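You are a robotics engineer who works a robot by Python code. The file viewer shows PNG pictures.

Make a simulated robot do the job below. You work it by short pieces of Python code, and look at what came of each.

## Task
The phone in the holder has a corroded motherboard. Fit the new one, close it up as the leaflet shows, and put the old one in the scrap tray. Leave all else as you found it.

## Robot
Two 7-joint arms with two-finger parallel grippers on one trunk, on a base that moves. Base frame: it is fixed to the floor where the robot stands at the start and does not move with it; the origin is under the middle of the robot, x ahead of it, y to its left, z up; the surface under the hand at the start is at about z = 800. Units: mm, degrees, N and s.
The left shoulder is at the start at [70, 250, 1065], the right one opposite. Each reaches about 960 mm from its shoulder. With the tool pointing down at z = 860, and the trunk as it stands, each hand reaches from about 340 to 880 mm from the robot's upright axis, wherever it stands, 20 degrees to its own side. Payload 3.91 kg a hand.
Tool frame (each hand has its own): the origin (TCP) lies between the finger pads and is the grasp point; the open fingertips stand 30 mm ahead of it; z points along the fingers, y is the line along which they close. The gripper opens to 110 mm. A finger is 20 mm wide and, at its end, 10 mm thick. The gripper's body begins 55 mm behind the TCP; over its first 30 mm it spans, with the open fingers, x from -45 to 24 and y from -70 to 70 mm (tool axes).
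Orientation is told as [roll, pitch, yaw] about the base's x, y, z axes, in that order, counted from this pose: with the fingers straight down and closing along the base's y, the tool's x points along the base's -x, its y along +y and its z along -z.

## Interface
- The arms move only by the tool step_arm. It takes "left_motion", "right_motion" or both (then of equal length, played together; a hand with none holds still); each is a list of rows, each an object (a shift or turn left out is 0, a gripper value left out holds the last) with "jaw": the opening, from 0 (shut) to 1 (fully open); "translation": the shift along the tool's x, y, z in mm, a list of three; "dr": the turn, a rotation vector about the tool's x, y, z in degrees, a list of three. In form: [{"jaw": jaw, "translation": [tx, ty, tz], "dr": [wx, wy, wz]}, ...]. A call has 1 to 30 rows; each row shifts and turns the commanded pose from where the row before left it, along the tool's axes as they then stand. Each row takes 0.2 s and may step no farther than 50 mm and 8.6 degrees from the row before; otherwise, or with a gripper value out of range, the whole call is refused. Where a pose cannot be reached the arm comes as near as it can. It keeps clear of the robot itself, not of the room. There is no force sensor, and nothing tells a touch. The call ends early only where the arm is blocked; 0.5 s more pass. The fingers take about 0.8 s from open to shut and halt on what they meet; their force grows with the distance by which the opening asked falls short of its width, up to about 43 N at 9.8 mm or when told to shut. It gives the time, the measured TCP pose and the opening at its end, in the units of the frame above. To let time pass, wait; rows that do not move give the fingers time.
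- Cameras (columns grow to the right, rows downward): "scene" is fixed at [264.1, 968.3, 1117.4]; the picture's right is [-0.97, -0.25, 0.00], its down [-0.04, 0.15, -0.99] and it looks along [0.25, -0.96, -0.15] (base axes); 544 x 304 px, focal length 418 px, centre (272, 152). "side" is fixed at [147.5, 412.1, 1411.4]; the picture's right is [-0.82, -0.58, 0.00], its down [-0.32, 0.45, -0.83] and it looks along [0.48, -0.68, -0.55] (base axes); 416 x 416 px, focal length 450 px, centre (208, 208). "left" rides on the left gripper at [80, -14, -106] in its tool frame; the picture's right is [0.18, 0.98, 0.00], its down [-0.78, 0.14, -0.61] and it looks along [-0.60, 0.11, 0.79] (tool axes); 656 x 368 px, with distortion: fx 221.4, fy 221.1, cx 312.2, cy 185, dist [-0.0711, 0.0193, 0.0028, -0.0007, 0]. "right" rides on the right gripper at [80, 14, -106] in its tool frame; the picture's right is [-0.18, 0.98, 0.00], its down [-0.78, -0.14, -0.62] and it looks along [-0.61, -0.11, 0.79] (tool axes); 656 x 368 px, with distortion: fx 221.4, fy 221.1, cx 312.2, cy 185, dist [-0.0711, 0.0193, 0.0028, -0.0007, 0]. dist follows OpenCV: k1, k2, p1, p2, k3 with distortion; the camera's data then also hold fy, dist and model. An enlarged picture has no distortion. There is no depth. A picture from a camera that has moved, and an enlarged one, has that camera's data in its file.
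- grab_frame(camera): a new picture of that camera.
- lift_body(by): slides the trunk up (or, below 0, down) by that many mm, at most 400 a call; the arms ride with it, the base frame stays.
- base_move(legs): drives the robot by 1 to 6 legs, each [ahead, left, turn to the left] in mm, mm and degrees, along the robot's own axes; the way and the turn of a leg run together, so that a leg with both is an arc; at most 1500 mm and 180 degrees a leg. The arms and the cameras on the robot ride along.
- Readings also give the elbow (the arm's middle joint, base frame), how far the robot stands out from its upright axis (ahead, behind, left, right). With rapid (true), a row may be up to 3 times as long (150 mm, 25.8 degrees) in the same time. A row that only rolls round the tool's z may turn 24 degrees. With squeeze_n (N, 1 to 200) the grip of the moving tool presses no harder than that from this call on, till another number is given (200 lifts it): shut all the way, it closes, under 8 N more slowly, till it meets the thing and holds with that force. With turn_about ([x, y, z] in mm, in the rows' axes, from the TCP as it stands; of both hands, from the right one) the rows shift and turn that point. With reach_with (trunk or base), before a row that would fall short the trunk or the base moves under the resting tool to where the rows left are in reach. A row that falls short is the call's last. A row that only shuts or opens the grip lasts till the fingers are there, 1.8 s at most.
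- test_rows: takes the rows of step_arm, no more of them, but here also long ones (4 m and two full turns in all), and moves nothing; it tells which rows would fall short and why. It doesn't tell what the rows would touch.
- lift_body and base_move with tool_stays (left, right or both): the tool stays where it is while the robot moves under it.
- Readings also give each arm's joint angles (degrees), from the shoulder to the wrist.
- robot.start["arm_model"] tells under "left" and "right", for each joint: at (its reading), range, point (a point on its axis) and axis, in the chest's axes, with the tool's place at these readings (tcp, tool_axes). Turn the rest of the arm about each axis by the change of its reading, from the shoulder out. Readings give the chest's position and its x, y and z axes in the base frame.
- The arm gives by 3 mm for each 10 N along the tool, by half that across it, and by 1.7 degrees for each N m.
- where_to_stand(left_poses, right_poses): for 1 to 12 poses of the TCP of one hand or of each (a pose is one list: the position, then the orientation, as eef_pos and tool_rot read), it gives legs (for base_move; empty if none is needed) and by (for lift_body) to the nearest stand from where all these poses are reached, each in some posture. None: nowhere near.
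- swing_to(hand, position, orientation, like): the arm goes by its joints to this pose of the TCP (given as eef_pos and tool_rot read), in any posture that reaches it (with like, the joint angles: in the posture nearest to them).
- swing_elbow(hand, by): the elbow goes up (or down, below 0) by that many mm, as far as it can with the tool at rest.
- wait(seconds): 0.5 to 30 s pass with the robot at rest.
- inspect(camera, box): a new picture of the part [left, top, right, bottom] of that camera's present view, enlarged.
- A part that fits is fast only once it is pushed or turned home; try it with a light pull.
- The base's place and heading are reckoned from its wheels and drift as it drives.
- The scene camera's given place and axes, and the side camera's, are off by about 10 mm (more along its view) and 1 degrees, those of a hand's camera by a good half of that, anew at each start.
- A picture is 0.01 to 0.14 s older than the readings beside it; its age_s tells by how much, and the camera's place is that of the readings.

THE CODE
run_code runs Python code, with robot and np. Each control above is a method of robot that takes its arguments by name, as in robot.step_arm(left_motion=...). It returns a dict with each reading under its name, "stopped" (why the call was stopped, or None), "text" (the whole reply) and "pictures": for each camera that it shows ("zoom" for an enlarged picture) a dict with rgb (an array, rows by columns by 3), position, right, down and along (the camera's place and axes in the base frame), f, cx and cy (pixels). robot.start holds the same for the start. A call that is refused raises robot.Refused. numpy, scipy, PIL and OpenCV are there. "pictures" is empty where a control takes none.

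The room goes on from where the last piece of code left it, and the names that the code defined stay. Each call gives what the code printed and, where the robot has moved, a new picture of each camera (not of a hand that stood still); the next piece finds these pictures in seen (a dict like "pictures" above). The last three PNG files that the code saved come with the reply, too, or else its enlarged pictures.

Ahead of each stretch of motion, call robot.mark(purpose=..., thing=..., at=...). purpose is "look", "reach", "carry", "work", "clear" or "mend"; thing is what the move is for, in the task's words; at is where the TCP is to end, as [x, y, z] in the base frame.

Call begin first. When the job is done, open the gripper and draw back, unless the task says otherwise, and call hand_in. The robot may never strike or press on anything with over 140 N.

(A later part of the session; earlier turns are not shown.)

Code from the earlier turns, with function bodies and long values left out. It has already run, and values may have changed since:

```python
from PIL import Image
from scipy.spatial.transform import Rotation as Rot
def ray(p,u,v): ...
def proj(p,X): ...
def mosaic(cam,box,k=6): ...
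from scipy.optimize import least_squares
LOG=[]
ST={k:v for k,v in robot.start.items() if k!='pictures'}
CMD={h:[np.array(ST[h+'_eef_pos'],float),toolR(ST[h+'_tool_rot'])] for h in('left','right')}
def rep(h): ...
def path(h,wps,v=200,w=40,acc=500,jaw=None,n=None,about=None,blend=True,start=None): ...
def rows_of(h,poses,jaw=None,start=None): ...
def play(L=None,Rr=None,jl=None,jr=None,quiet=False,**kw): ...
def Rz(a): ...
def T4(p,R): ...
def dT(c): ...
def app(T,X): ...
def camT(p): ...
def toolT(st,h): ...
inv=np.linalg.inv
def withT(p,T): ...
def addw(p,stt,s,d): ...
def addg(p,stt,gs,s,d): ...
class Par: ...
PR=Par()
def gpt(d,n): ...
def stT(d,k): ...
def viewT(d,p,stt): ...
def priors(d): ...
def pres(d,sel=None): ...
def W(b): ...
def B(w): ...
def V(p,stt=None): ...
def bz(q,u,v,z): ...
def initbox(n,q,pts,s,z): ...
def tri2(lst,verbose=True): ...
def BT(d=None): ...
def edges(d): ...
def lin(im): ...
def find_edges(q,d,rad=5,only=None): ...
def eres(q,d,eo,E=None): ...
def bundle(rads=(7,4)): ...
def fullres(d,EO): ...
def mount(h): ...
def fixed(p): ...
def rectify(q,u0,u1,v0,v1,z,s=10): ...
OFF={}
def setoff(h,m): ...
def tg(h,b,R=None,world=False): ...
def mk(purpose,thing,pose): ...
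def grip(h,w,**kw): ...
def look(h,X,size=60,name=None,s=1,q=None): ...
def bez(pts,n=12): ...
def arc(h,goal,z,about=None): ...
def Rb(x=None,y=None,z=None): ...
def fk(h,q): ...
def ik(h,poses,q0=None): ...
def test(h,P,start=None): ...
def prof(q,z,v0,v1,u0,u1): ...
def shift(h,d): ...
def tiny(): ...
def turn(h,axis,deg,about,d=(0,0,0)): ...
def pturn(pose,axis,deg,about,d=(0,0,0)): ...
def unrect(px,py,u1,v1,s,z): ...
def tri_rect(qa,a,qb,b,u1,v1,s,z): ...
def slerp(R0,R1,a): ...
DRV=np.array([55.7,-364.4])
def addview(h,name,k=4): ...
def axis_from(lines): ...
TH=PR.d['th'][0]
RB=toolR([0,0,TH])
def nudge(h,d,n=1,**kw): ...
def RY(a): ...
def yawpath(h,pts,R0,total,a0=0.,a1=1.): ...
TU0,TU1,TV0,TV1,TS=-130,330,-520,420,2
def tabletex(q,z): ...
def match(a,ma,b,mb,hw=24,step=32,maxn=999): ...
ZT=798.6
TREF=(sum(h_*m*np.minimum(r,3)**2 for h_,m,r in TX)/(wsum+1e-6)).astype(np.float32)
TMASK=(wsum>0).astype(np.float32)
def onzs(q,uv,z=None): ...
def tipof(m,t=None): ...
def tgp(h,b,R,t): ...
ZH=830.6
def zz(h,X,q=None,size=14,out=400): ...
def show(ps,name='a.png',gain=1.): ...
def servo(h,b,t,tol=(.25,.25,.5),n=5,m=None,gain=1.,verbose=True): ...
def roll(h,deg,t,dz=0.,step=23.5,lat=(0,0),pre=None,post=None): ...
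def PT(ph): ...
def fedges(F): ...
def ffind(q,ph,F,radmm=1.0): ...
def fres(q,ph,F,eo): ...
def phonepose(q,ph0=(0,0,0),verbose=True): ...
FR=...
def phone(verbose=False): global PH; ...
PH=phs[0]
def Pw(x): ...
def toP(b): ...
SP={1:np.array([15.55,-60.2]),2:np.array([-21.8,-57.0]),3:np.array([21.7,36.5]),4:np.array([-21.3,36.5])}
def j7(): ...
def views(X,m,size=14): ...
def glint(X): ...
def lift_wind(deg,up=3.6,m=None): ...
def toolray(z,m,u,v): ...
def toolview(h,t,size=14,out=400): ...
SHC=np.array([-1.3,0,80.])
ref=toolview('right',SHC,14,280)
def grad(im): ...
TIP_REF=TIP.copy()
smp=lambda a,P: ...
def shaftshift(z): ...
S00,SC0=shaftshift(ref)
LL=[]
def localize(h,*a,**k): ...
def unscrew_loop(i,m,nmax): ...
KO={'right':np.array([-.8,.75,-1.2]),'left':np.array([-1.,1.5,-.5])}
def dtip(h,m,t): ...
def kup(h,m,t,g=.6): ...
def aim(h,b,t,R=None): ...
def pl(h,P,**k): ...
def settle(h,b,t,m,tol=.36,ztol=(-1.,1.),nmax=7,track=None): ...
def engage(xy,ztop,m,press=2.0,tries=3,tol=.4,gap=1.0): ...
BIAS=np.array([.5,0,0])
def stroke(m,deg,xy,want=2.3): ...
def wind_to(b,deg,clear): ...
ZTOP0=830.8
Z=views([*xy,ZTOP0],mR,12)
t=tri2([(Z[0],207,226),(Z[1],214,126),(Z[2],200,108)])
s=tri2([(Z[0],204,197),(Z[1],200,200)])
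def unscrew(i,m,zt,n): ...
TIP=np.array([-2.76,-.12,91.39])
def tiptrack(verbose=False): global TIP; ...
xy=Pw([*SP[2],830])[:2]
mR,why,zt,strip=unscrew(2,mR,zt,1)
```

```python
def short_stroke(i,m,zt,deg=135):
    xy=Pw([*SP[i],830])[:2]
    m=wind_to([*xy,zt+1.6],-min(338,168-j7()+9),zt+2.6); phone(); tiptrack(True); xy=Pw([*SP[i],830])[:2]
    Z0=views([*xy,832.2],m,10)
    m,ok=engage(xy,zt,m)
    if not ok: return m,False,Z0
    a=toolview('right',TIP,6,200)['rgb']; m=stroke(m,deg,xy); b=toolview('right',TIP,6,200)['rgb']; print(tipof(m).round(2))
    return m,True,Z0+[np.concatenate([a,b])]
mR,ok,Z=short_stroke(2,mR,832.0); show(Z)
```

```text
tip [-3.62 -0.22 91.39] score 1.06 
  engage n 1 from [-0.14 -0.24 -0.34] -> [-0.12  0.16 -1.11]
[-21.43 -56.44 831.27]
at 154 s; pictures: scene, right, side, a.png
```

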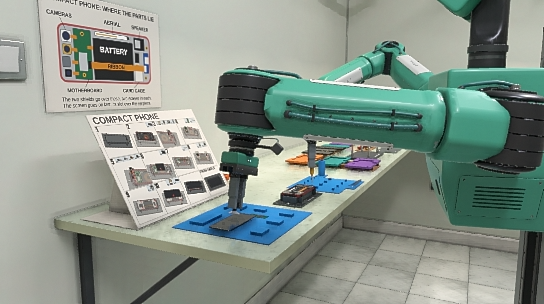

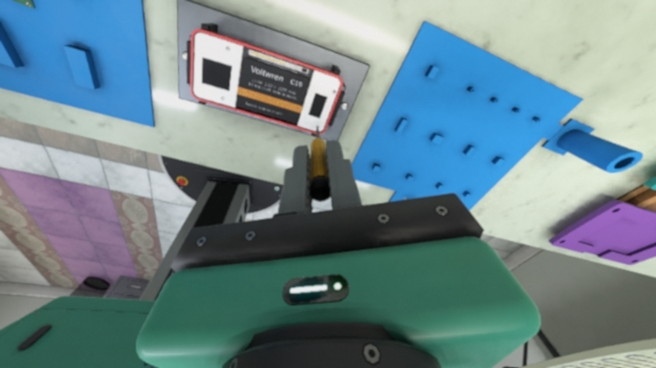

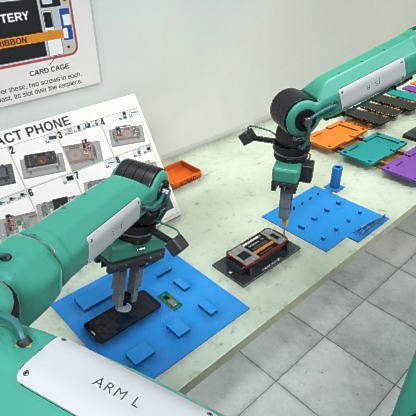

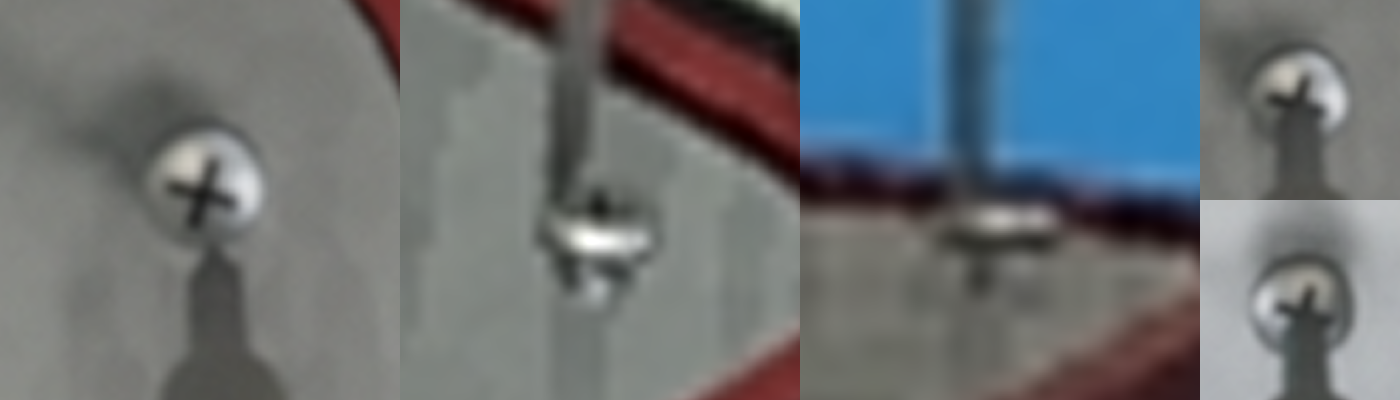

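```python
xy=Pw([*SP[2],830])[:2]; a=toolview('right',TIP,6,200)['rgb']
mR=stroke(mR,160,xy); b=toolview('right',TIP,6,200)['rgb']; print(tipof(mR).round(2),j7())
show(views([*xy,832.2],mR,10)+[np.concatenate([a,b])])
```

```text
[-21.58 -56.48 831.35] -120.8
at 156 s; pictures: scene, right, side, a.png
```

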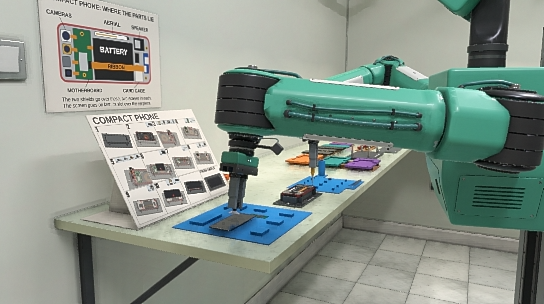

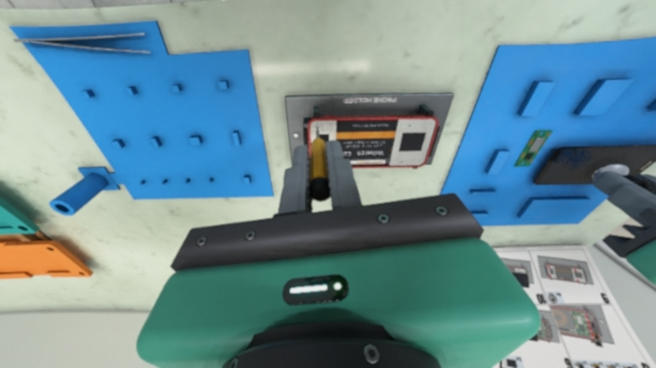

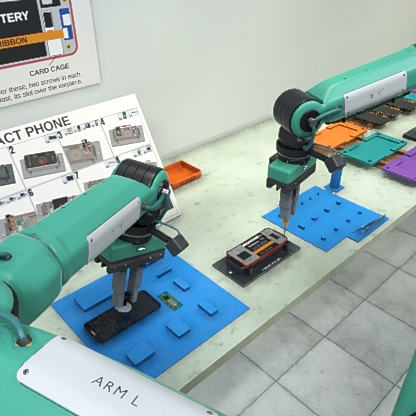

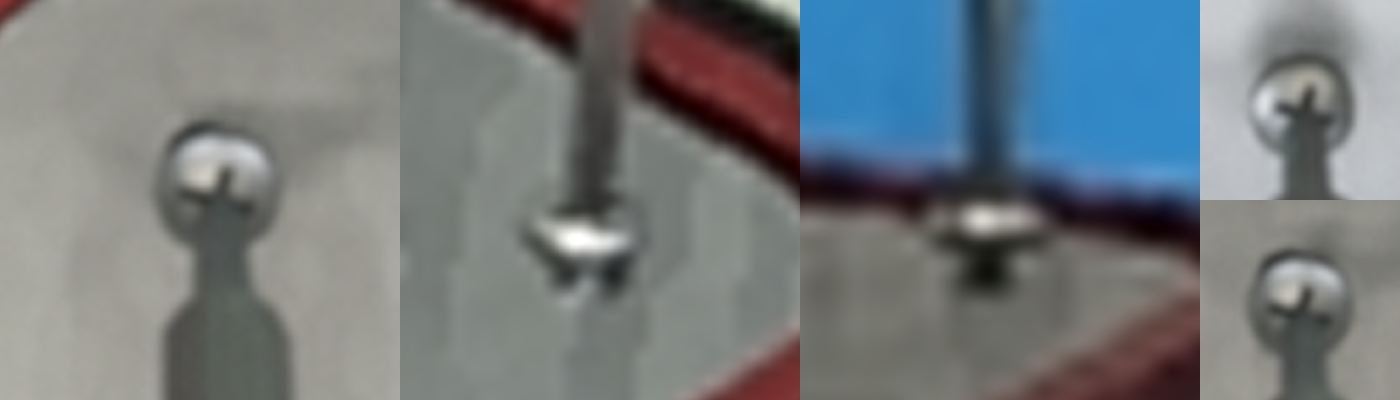

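```python
zt=832.3
mR=wind_to([*xy,zt+2.5],-min(338,168-j7()+9),zt+3.2); phone(); tiptrack(True); print(tipof(mR).round(2),j7())
Z2=views([*Pw([*SP[2],830])[:2],832.2],mR,10); Z1=views([*Pw([*SP[1],830])[:2],832.2],mR,10)
Image.fromarray(np.concatenate([np.concatenate([z['rgb'] for z in Zs],1) for Zs in(Z2,Z1)])).save('a.png')
```

```text
tip [-3.99 -0.12 91.39] score 1.1 
[-20.88 -56.75 833.13] 166.6
at 159 s; pictures: scene, right, side, a.png
```

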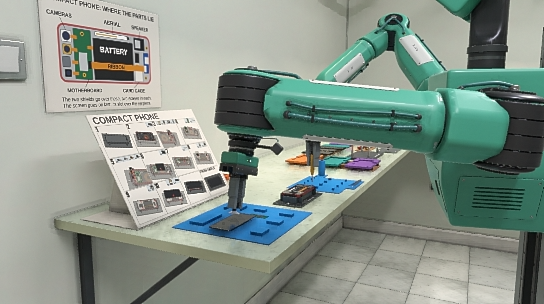

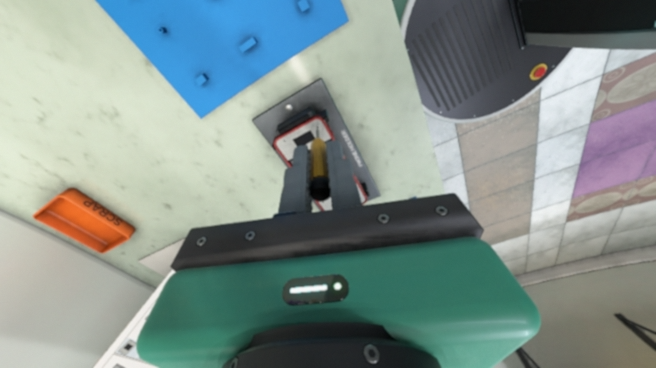

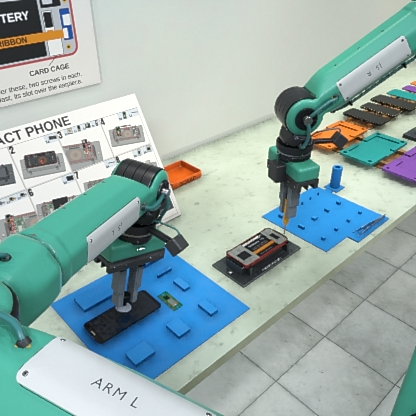

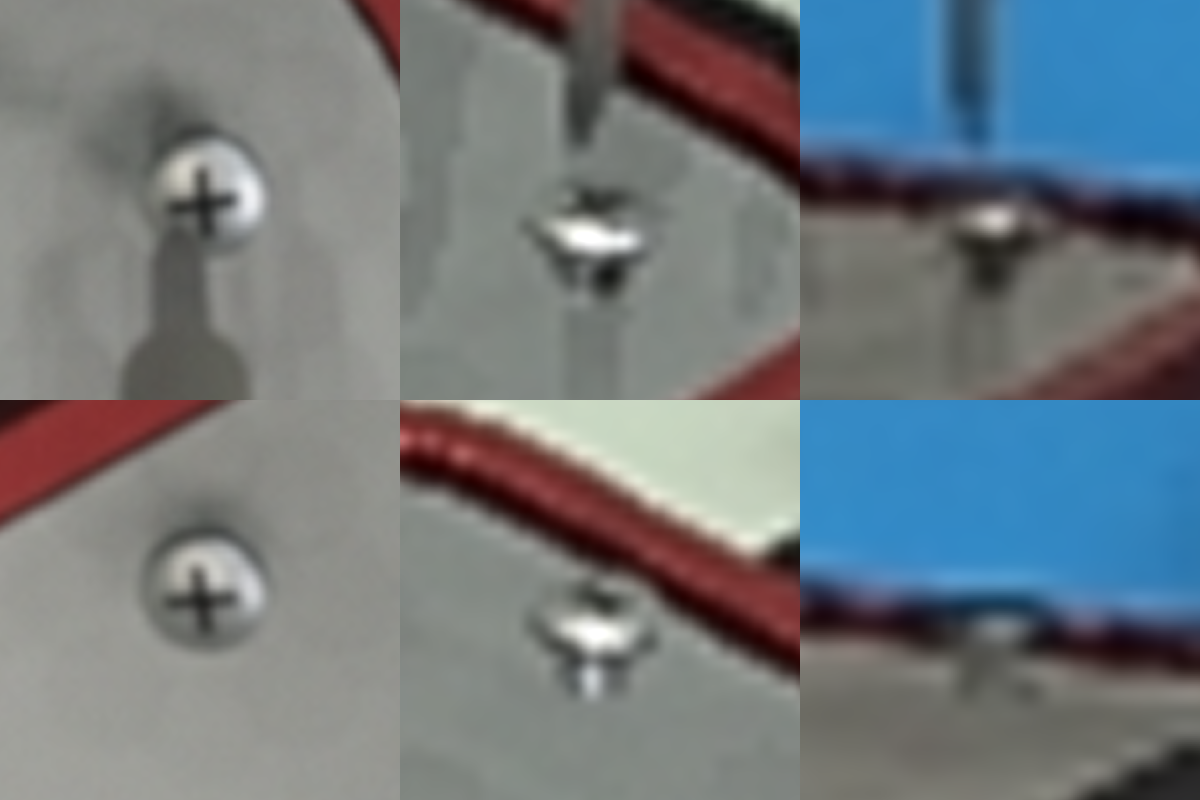

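```python
def rows_ok(h,P):
    for r in rows_of(h,P):
        t=np.linalg.norm(r['translation']); a=np.linalg.norm(r['dr'])
        if t>49.5 or a>23.9 or (a>8.55 and t>1.95): return False
    return True
BIAS=np.array([1.2,0,0])
def stroke(m,deg,xy,want=2.3):
    n=int(np.ceil(abs(deg)/23.5)); t=TIP+BIAS; p0,R0=CMD['right']; c0=p0+R0@t; zs=tipof(m)[2]
    c1=W([*xy,zs-want])-Rz(TH)@KO['right']
    while True:
        P=[]
        for i in range(1,n+1):
            R=R0@Rz(-deg*i/n); P.append((c0+(c1-c0)*min(1,i/5)+[0,0,.35*deg/335*i/n]-R@t,R))
        if rows_ok('right',P): break
        n+=1
    pl('right',P); return localize('right',verbose=False)
def wind_to(b,deg,clear):
    p0,R0=CMD['right']; c0=p0+R0@TIP; c1=W(b)-Rz(TH)@KO['right']; zc=clear-KO['right'][2]
    cs=[np.r_[c0[:2],zc]]; an=[0.]; D=np.linalg.norm((c1-c0)[:2]); sg=np.sign(deg)
    if D>6:
        n=int(np.ceil(D/22))+1
        for i in range(1,n+1):
            a=.5-.5*np.cos(np.pi*i/n); cs.append(np.r_[c0[:2]+(c1-c0)[:2]*a,zc]); an.append(sg*min(abs(deg),8.3*i))
    else: cs.append(cs[0]); an.append(sg*min(abs(deg),8.3))
    n=max(1,int(np.ceil(abs(deg-an[-1])/23.5))); a0=an[-1]; cl=cs[-1]
    while True:
        P=[(c-R0@Rz(-a)@TIP,R0@Rz(-a)) for c,a in zip(cs+[cl+(c1-cl)*i/n for i in range(1,n+1)],an+[a0+(deg-a0)*i/n for i in range(1,n+1)])]
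        if rows_ok('right',P): break
        n+=1
    pl('right',P); return localize('right',verbose=False)
xy=Pw([*SP[4],830])[:2]
mk('reach','third screw',aim('right',[*xy,833],TIP))
mR=wind_to([*xy,833.3],3,838); tiptrack(True); print(tipof(mR).round(2),j7())
Z=views([*xy,ZTOP0],mR,12); show(Z)
```

```text
tip [-3.94 -0.1  91.39] score 1.03 
[-19.99  34.3  832.98] 172.6
at 161 s; pictures: scene, right, side, a.png
```

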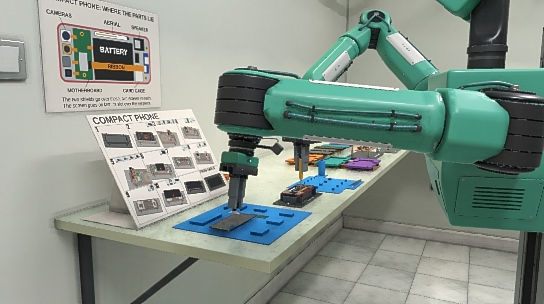

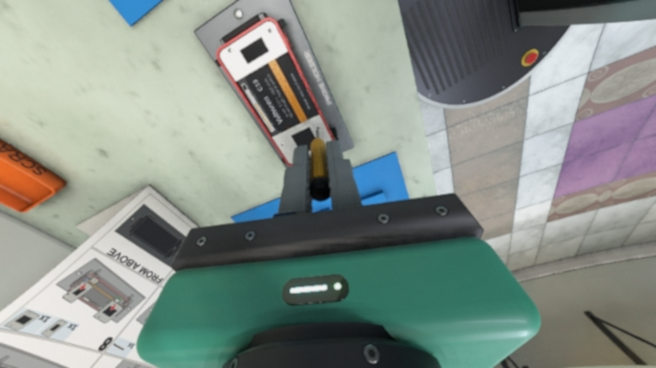

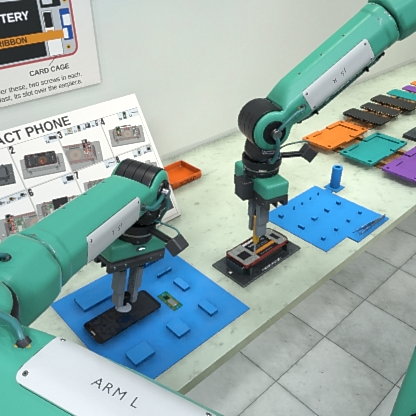

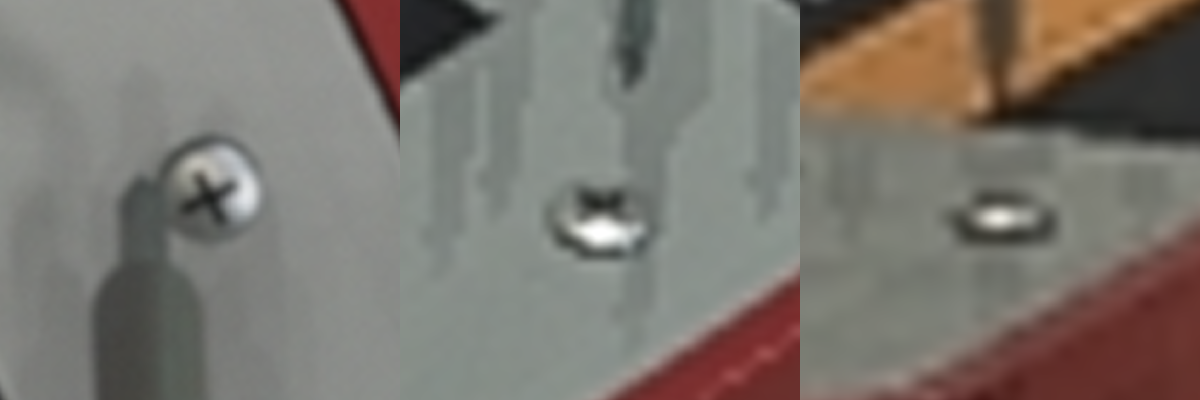

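```python
s=tri2([(Z[0],208,197),(Z[1],200,201)]); SP[4]=toP(B(s))[:2]; print(SP[4].round(2))
def unscrew(i,m,zt,degs):
    strip=[]
    for k,dg in enumerate(degs):
        xy=Pw([*SP[i],830])[:2]
        m,ok=engage(xy,zt,m)
        if not ok: return m,'noseat',zt,strip
        a=toolview('right',TIP,6,150)['rgb']; z0=tipof(m)[2]; dg=min(dg,j7()+166+8)
        m=stroke(m,dg,xy); phone(); xy=Pw([*SP[i],830])[:2]; t=tipof(m); print('  after',round(dg),(t-np.r_[xy,z0]).round(2),'z',t[2].round(2),'j7',j7())
        strip.append(np.concatenate([a,toolview('right',TIP,6,150)['rgb']]))
        if np.hypot(*(t[:2]-xy))>1.1: return m,'slipped',zt,strip
        zt=min(832.2,zt+.35*dg/360)
        if k==len(degs)-1: return m,'done',zt,strip
        m=wind_to([*xy,zt+1.4],-min(338,167-j7()+9),zt+2.6); phone(); tiptrack(True)
xy=Pw([*SP[4],830])[:2]; mk('work','third screw',aim('right',[*xy,830],TIP))
kup('right',mR,TIP,.8); pl('right',[aim('right',[*xy,831.9],TIP,CMD['right'][1]@Rz(-6))]); mR=localize('right',verbose=False)
mR,why,zt,strip=unscrew(4,mR,830.8,[338,338]); print(why,TIP.round(2),KO['right'].round(2))
show(strip,'b.png'); show(views([*xy,832.2],mR,10))
```

```text
B [-21.07  36.66 830.84] miss [0.1, 0.1]
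[-21.47  36.56]
  engage n 3 from [ 0.13 -0.34 -0.25] -> [-0.15 -0.05 -1.04]
  after 338 [0.04 0.3  0.31] z 830.08 j7 -160.1
  tip [-4.01 -0.06 91.39] score 1.17 
  engage n 5 from [-0.3   0.23  0.44] -> [ 0.31 -0.17 -0.68]
  after 338 [0.03 0.43 0.04] z 830.49 j7 -162.1
done [-4.03 -0.08 91.39] [ 0.04  0.23 -6.44]
at 178 s; pictures: scene, right, side, b.png, a.png
```

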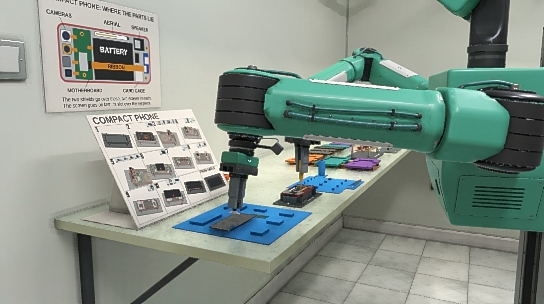

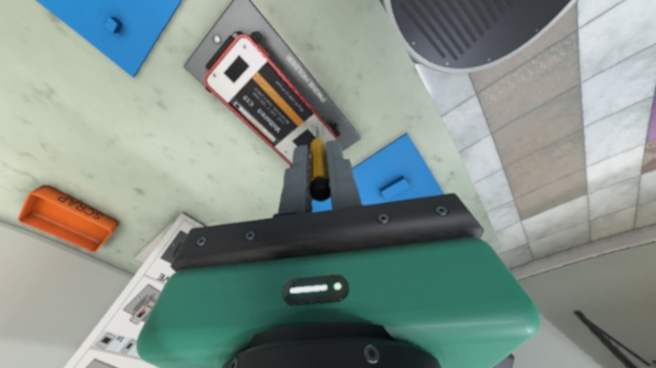

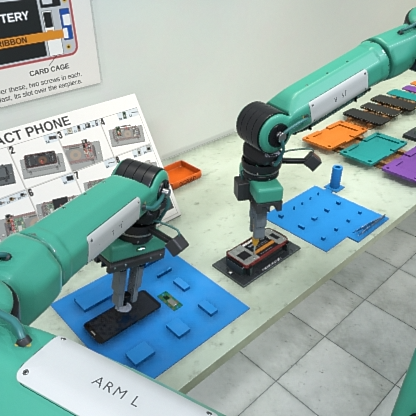

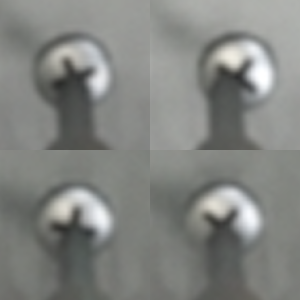

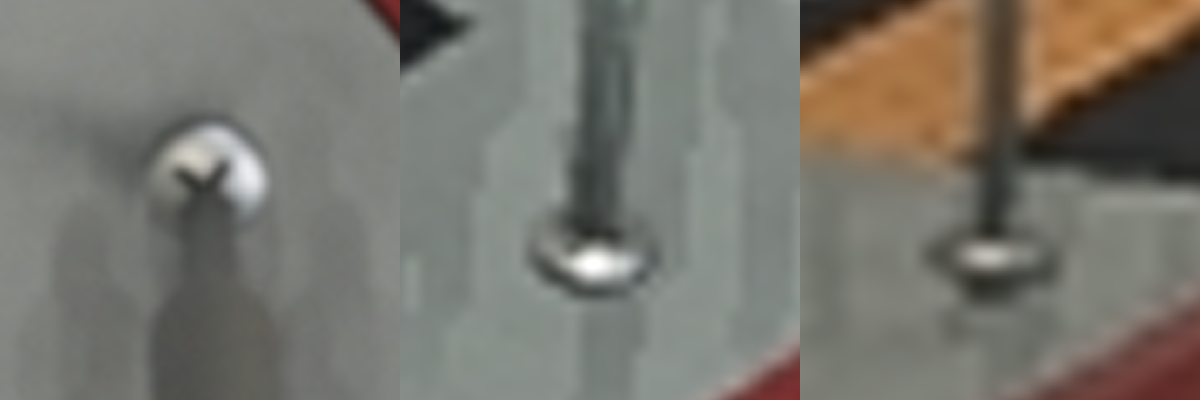

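```python
for h,t_,p,R,T,n in LL[-22:]:
    a=B(app(T,TIP)); d=Rz(-TH)@(app(T,TIP)-(p+R@TIP)); st=LOG[n-1]['st']; print(t_,a.round(1),d.round(1),Rot.from_matrix(T[:3,:3]@R.T).as_rotvec(degrees=True).round(1),st['chest position'],st['right_joint angles'][1],st['right_joint angles'][6],'short' in st['text'])
xy=Pw([*SP[4],830])[:2]
mR=wind_to([*xy,zt+2],-min(338,167-j7()+9),zt+3); phone(); tiptrack(True); print(ST['text'][-300:])
mR,why,zt,strip=unscrew(4,mR,zt,[338,338,200]); print(why,TIP.round(2),KO['right'].round(2))
show(strip,'b.png'); show(views([*xy,832.2],mR,10))
```

```text
147.4 [-21.5 -56.2 831.2] [-1.6  0.1 -0.5] [-0.1  0.3 -0.6] [3.9, -1.0, 1065.0] 118.3 -163.8 False
151.3 [-21.4 -55.1 832.4] [-0.7  1.3 -4.3] [-0.2  0.3 -0.1] [3.9, -1.3, 1063.1] 137.3 164.3 False
151.7 [-21.4 -56.2 833.3] [-0.5  1.3 -3.7] [-0.1  0.4 -0.1] [3.9, -1.5, 1063.1] 137.0 164.0 False
152.2 [-21.6 -56.3 830.9] [-0.8  1.3 -1.9] [-0.1  0.3 -0. ] [3.5, -1.3, 1063.2] 137.1 164.1 False
153.8 [-21.7 -56.7 831.3] [-0.1  1.8 -1.2] [-0.3  0.1 -0.4] [3.3, -1.4, 1065.8] 125.5 36.3 False
155.7 [-21.2 -56.3 831.3] [-1.2  1.5 -1.6] [-0.2  0.1 -0.3] [3.6, -1.3, 1066.0] 119.4 -120.8 False
159.1 [-20.9 -56.7 833.1] [-0.   0.9 -5.5] [-0.1  0.2 -0.3] [5.3, -1.0, 1064.6] 137.6 166.6 False
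161.2 [-20.   34.4 833. ] [ 0.3 -1.1 -4.1] [0.4 0.5 0.1] [5.4, -0.9, 1064.6] 146.4 172.6 False
162.5 [-21.1  37.1 830.8] [ 0.1 -0.3 -5.2] [-0.2  0.  -0.2] [4.4, -1.0, 1065.0] 145.5 169.8 False
163.2 [-21.1  36.7 830.7] [-0.  -0.4 -5.9] [-0.2  0.  -0.2] [5.3, -2.2, 1064.0] 144.0 170.9 False
163.9 [-21.5  36.7 832.1] [-0.4 -0.3 -5.1] [-0.1  0.  -0.2] [5.2, -2.2, 1064.1] 142.9 171.6 False
164.4 [-21.2  37.  832.1] [-0.4 -0.  -5. ] [-0.1  0.1 -0.3] [5.2, -2.0, 1064.1] 142.9 171.4 False
164.9 [-21.2  36.7 829.8] [-0.4 -0.2 -3.2] [ 0.   0.1 -0.2] [4.9, -1.9, 1064.3] 142.8 171.4 False
168.2 [-21.   37.  830.1] [-0.9 -0.9 -2.9] [ 0.   0.2 -0.6] [3.7, -1.4, 1063.0] 133.1 -160.1 False
171.9 [-21.5  37.9 831.9] [-0.7  1.1 -5.7] [0.1 0.2 0. ] [4.2, -1.4, 1062.7] 142.8 169.0 False
172.4 [-21.1  36.1 831.9] [-0.6  0.2 -5.8] [0.1 0.3 0. ] [3.9, -0.6, 1063.3] 142.5 168.8 False
172.7 [-21.   36.1 831.9] [-0.6 -0.1 -5.9] [0.1 0.3 0. ] [3.9, -0.6, 1063.3] 142.5 168.8 False
173.2 [-20.8  37.2 831.8] [-0.3  0.8 -6.1] [0.1 0.3 0. ] [3.9, -0.6, 1063.3] 142.7 168.9 False
173.8 [-20.6  36.4 831.7] [ 0.1  0.3 -6.4] [0.1 0.2 0. ] [3.9, -0.6, 1063.3] 142.6 168.8 False
174.1 [-20.8  36.4 831.7] [ 0.2  0.1 -6.6] [0.1 0.2 0. ] [3.9, -0.6, 1063.3] 142.6 168.8 False
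174.6 [-20.8  36.4 830.4] [ 0.3  0.1 -4.1] [0.1 0.2 0. ] [3.4, -0.5, 1063.5] 142.7 169.0 False
178.0 [-21.1  37.  830.5] [-0.5 -0.4 -4.4] [-0.3  0.1 -0. ] [4.8, -0.9, 1064.9] 133.2 -162.1 False
  tip [-4.04 -0.08 91.39] score 1.12 
right joints allow a turn about the tool's z of: [0.0, -350.0]
trunk travel left (down, up): [-500.0, 440.0]
robot x, y, heading: [2.0, 2.5, 0.0]
stands out: [638.0, 290.0, 395.0, 568.0]
chest position: [3.9, -1.3, 1064.2]
chest axes: [[1.0, 0.0, -0.0041], [0.0, 1.0, 0.0009], [0.0041, -0.0009, 1.0]]
  engage n 1 from [ 0.31 -0.01  0.2 ] -> [-0.08  0.27 -1.31]
  after 338 [-0.04  0.39  0.61] z 830.75 j7 -162.0
  tip [-4.05 -0.09 91.39] score 1.13 
  engage n 2 from [0.18 0.39 0.18] -> [-0.13  0.18 -1.19]
  after 338 [-0.01  0.43  0.39] z 830.99 j7 -161.9
  tip [-4.03 -0.11 91.39] score 1.2 
  engage n 0 from [-0.34  0.18  0.06] -> [-0.14  0.19 -1.36]
  after 200 [ 0.37 -0.42 -1.53] z 829.23 j7 -24.2
done [-4.02 -0.11 91.39] [-0.53 -0.77 -7.7 ]
at 201 s; pictures: scene, right, side, b.png, a.png
```

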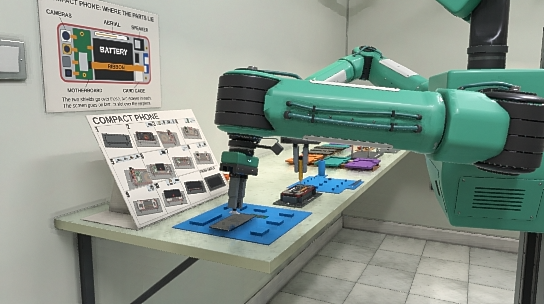

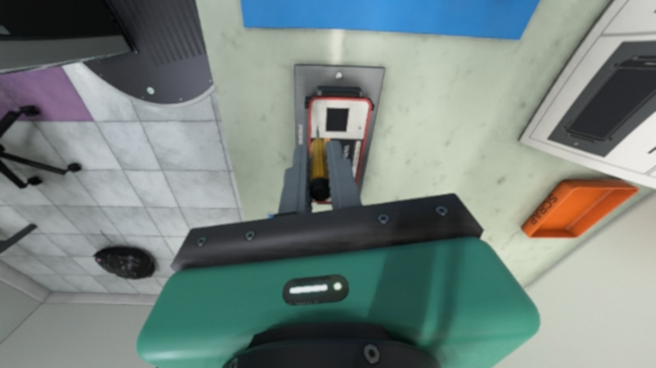

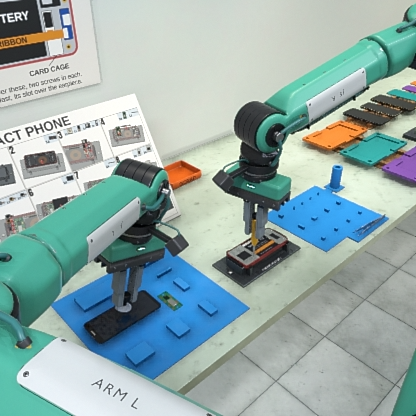

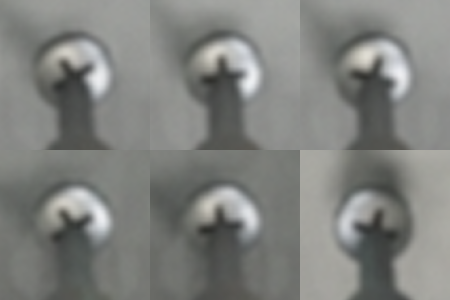

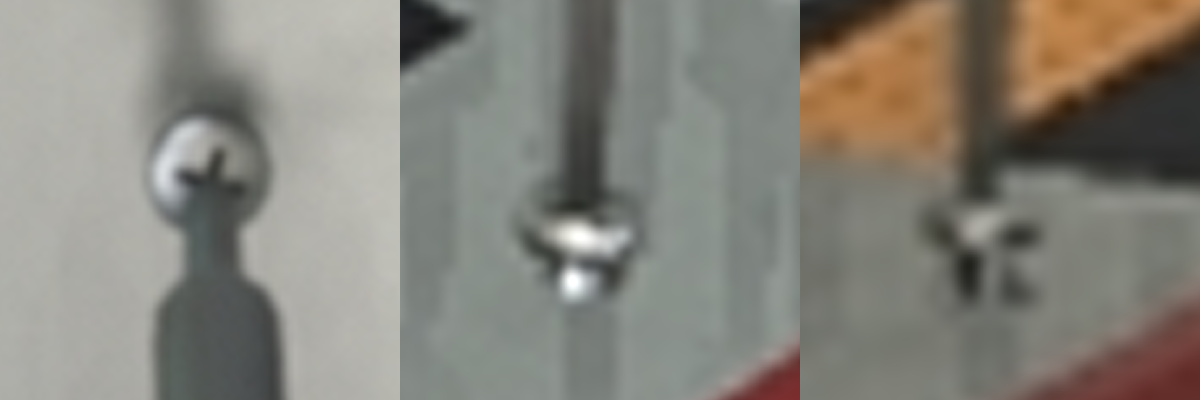

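```python
mR=localize('right'); 
xy=Pw([*SP[3],830])[:2]
mk('reach','fourth screw',aim('right',[*xy,833],TIP))
mR=wind_to([*xy,833.6],-(165-j7()+6),837); phone(); tiptrack(True); print(tipof(mR).round(2),j7())
Z=views([*xy,ZTOP0],mR,12); show(Z+[zz('side',[*Pw([*SP[4],830])[:2],832.2],None,10)])
```

```text
right loc n 5 62 med 0.07 0.29 sd 0.23 B [-22.17  38.73 918.59] -cmd [-1.14 -1.62 -9.16] [ 0.6  -0.75 -0.26]
  tip [-4.15 -0.1  91.39] score 1.15 
[ 22.3   36.53 833.9 ] 159.2
at 204 s; pictures: scene, right, side, a.png
```

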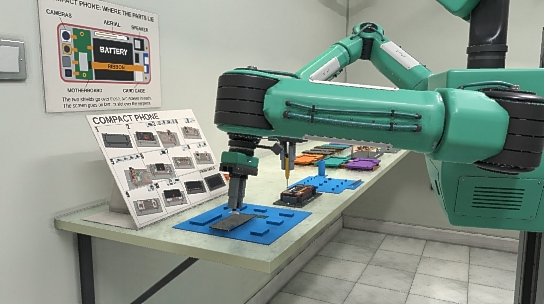

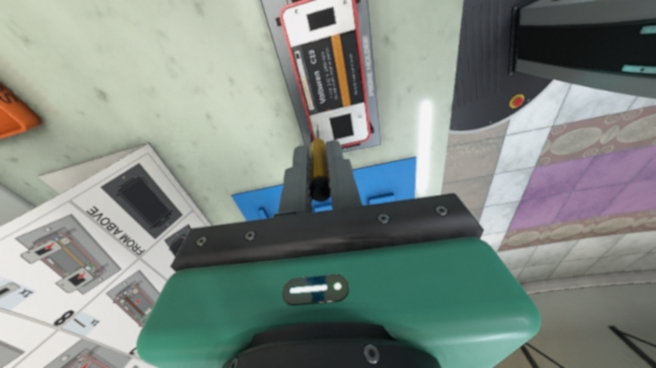

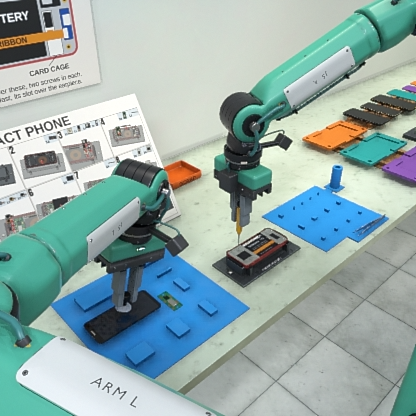

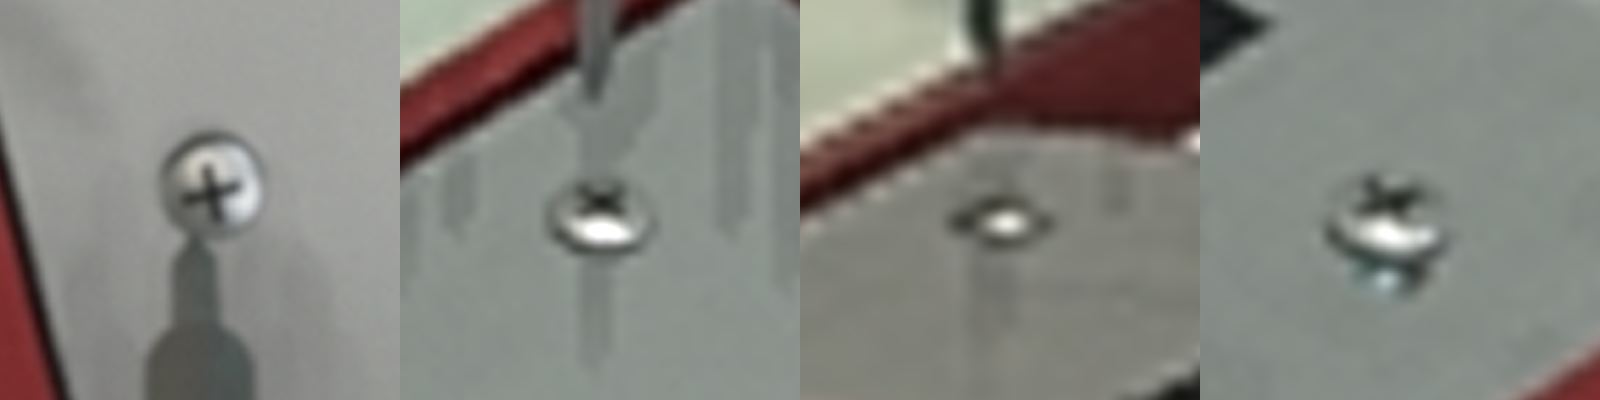

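```python
USEPH=True
def _loc(h,m=None,k=3,verbose=True,box=None,tex=True):
    m=m or mosaic(h,box or [0,0,656,368],k); nom=m.get('nom',camT(m))
    T0=nom@dT(PR.d[h]); c=np.zeros(6); E=edges(PR.d); Xt=np.zeros((0,3)); ut=np.zeros((0,2)); wt=np.zeros(0); fo=[]
    def f(c):
        q=withT(m,T0@dT(c)); 
        return np.r_[eres(q,PR.d,eo,E)/.15,fres(q,PH,FR,fo)/.2,((onzs(q,ut)-Xt)[:,:2]*wt[:,None]).ravel(),c[:3]/1.,c[3:]/.12]
    for it,rad in enumerate((11,8,5,3)):
        q=withT(m,T0@dT(c)); eo=find_edges(q,PR.d,rad)
        if USEPH and np.linalg.norm(B(q['position'])-[0,0,830])<330: fo=ffind(q,PH,FR,(2.2,1.5,1.,.8)[it])
        if tex and it!=2:
            hp,mk_,res=tabletex(q,ZT); o=match(TREF,TMASK,hp.astype(np.float32),mk_)
            if len(o):
                bb=lambda i,j:W(np.stack([TU1-i/TS,TV1-j/TS,np.full(len(i),ZT)],1))
                Xt=bb(o[:,0],o[:,1]); ut=proj(q,bb(o[:,0]+o[:,3],o[:,1]+o[:,2])); wt=np.full(len(o),1/.2)
        sol=least_squares(f,c,loss='soft_l1' if it<2 else 'cauchy'); c=sol.x
    Tc=T0@dT(c); Tt=Tc@inv(mount(h)); m=withT(m,Tc); m['tool']=Tt; m['nom']=nom
    cov=np.linalg.inv(sol.jac.T@sol.jac); m['sd']=np.sqrt(np.diag(cov))[:3].max(); tm=np.median(np.abs((onzs(m,ut)-Xt)[:,:2])) if len(ut) else 0
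    if verbose or m['sd']>.2 or tm>.2:
        print(h,'loc n',len(eo),len(fo),len(ut),'med',np.median(np.abs(eres(m,PR.d,eo))).round(2) if eo else None,np.median(np.abs(fres(m,PH,FR,fo))).round(2) if fo else None,round(tm,2),'sd',m['sd'].round(2),'B',B(Tt[:3,3]).round(2),'-cmd',(Rz(-TH)@(Tt[:3,3]-CMD[h][0])).round(2),(Rz(-TH)@Rot.from_matrix(Tt[:3,:3]@CMD[h][1].T).as_rotvec(degrees=True)).round(2))
    return m
mR=localize('right',mR); print(tipof(mR).round(2)); z0=withT(Z[0],camT(mR))
s=tri2([(z0,210,194),(Z[1],200,199)]); t=tri2([(z0,195,238),(Z[1],192,103)]); SP[3]=toP(bz(z0,210,194,830.82))[:2]; print(SP[3].round(2))
xy=Pw([*SP[3],830])[:2]; mk('work','fourth screw',aim('right',[*xy,830],TIP))
mR,why,zt,strip=unscrew(3,mR,830.8,[338,338,338,338,180]); print(why,TIP.round(2),KO['right'].round(2))
show(strip,'b.png'); show(views([*xy,832.2],mR,10))
```

```text
right loc n 8 4 73 med 0.09 0.06 0.1 sd 0.1 B [ 22.41  32.42 925.35] -cmd [ 0.12 -1.2  -7.35] [ 0.07  0.18 -0.55]
[ 22.46  36.46 833.96]
B [ 21.98  36.56 830.78] miss [0.12, 0.12]
B [ 22.53  36.46 834.04] miss [0.15, 0.15]
[21.46 36.4 ]
  engage n 1 from [ 0.07 -0.16  0.11] -> [-0.18  0.26 -1.04]
  after 334 [0.04 0.48 0.27] z 830.03 j7 -167.6
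  tip [-4.12 -0.13 91.39] score 1.13 
  engage n 1 from [-0.2  -0.22  0.84] -> [-0.07  0.23 -1.3 ]
  after 338 [0.09 0.47 0.6 ] z 830.42 j7 -167.4
  tip [-4.13 -0.14 91.39] score 1.08 
  engage n 2 from [-0.19 -0.25 -0.12] -> [-0.06  0.2  -1.02]
  after 337 [0.06 0.36 0.25] z 830.69 j7 -167.0
  tip [-4.13 -0.12 91.39] score 1.08 
  engage n 5 from [-0.2   0.02  0.27] -> [-0.3   0.07 -1.37]
  after 338 [0.11 0.49 0.69] z 831.09 j7 -166.7
  tip [-4.03 -0.12 91.39] score 1.07 
  engage n 1 from [-0.13 -0.07 -0.38] -> [-0.07  0.3  -1.39]
  after 180 [0.17 0.39 0.67] z 831.39 j7 -9.1
done [-4.06 -0.14 91.39] [-0.13 -0.13 -8.52]
at 243 s; pictures: scene, right, side, b.png, a.png
```

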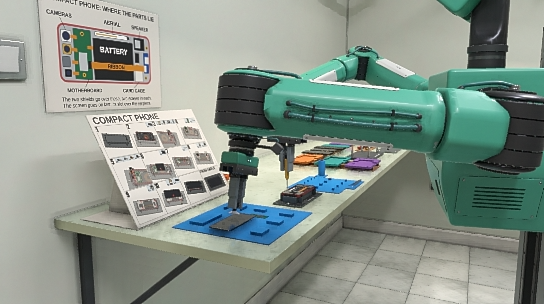

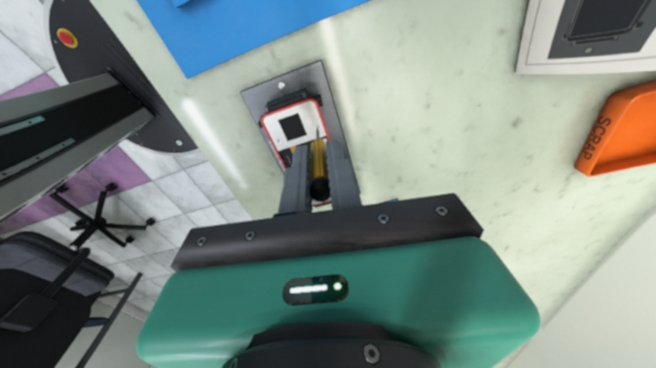

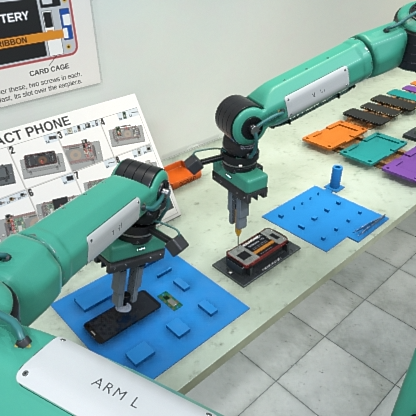

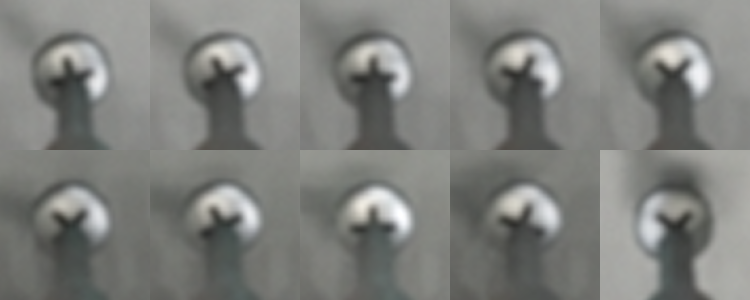

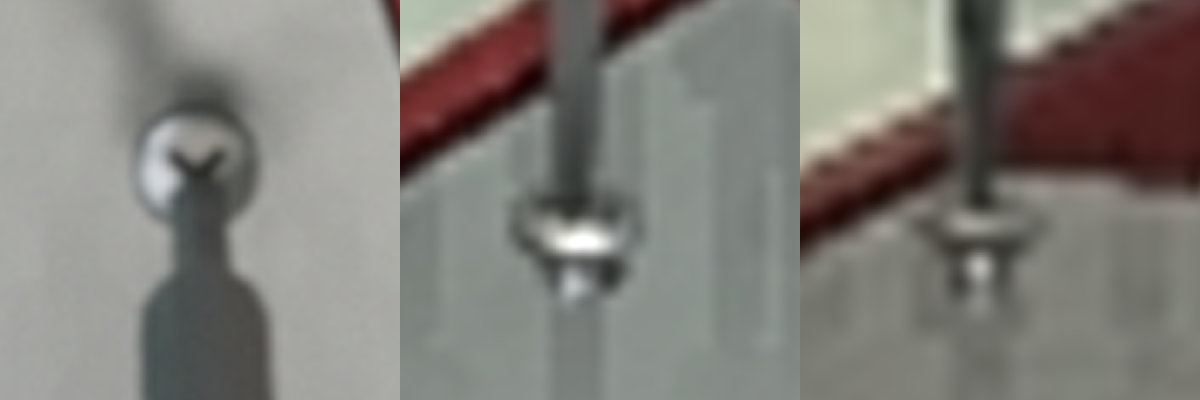

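```python
def rebase(h,m):
    "take the measured pose as the commanded one"
    CMD[h]=[m['tool'][:3,3].copy(),m['tool'][:3,:3].copy()]; KO[h]=np.zeros(3); OFF[h]=(np.zeros(3),np.eye(3))
pl('right',[shift('right',[0,0,4]),shift('right',[0,0,10])]); 
CMD['right'][0]=CMD['right'][0]+Rz(TH)@KO['right']; KO['right']=np.zeros(3); OFF['right']=(np.zeros(3),np.eye(3))
mL=localize('left'); rebase('left',mL)
RDRV=Rb(x=[-1,0,0],z=[0,0,-1])@Rot.from_rotvec([0,np.radians(2.5),0]).as_matrix()
g=aim('right',[55.0,-364.5,872],TIP,RDRV)
p0=CMD['right'][0]; pts=bez([p0,np.r_[p0[:2],975],np.r_[g[0][:2],980],g[0]],5)
cum=np.cumsum(np.linalg.norm(np.diff(np.array([p0]+pts),axis=0),axis=1))
PRr=path('right',[(p,slerp(CMD['right'][1],g[1],min(1,c/cum[-1]/.9))) for p,c in zip(pts,cum)],w=40)
print(np.degrees(Rot.from_matrix(g[1]@CMD['right'][1].T).as_rotvec()).round(0),len(PRr))
CUPT=np.array([0,0,43.6]); ZSH=829.85; SH1=np.array([-1.8,44.0])
gl=aim('left',[*Pw([*SH1,830])[:2],ZSH+8],CUPT,RB)
PL=path('left',arc('left',gl,905),v=170); PL=[tuple(CMD['left'])]*(len(PRr)-len(PL)+1)+PL
mk('carry','screwdriver to its stand, suction cup to the big shield',gl)
play(L=PL,Rr=PRr)
phone(True); mL=localize('left'); mR=localize('right'); kup('left',mL,CUPT,.8); kup('right',mR,TIP,.8)
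look('left',[0,30,830],75,'a.png',1.6,q=mL); dc=look('scene',[*DRV,900],100,'b.png',1.5); ds=look('side',[*DRV,900],100,'c.png',1.5)
```

```text
left loc n 12 0 8 med 0.04 None 0.06 sd 0.03 B [ 44.45 291.83 871.54] -cmd [-2.61  0.97  0.55] [-0.18  0.01  0.18]
[ 3.  1. 98.] 15
left t 247.4 pos [ 497.7 -211.1  880.9] rot [0.2, -0.1, -11.5] w 18.3 err [-1.9 -1.  -0.5] [ 0.18 -0.14 -0.07] q [92.9, -10.0, -92.1, 77.9, -87.1, 88.0, -103.7]
right t 247.4 pos [ 469.9 -620.7  963.1] rot [0.1, 2.4, -11.8] w 12.8 err [-4.   1.  -0.6] [ 0.08 -0.12 -0.37] q [-38.8, 94.5, 48.6, 94.1, -85.0, 101.5, -160.5]
 phone [ 0.4   0.1  -0.04] [('of', 11, np.float64(-0.02)), ('or', 25, np.float64(0.12)), ('in', 30, np.float64(0.05)), ('il', 30, np.float64(-0.02))]
left loc n 21 4 72 med 0.03 0.1 0.05 sd 0.02 B [ -1.97  43.47 880.79] -cmd [-0.52 -0.62 -0.66] [ 0.17 -0.24 -0.11]
right loc n 7 0 163 med 0.03 None 0.07 sd 0.07 B [  51.11 -363.23  962.9 ] -cmd [-3.81  1.18 -0.58] [ 0.06 -0.06 -0.4 ]
at 247 s; pictures: scene, right, left, side, a.png, b.png, c.png
```

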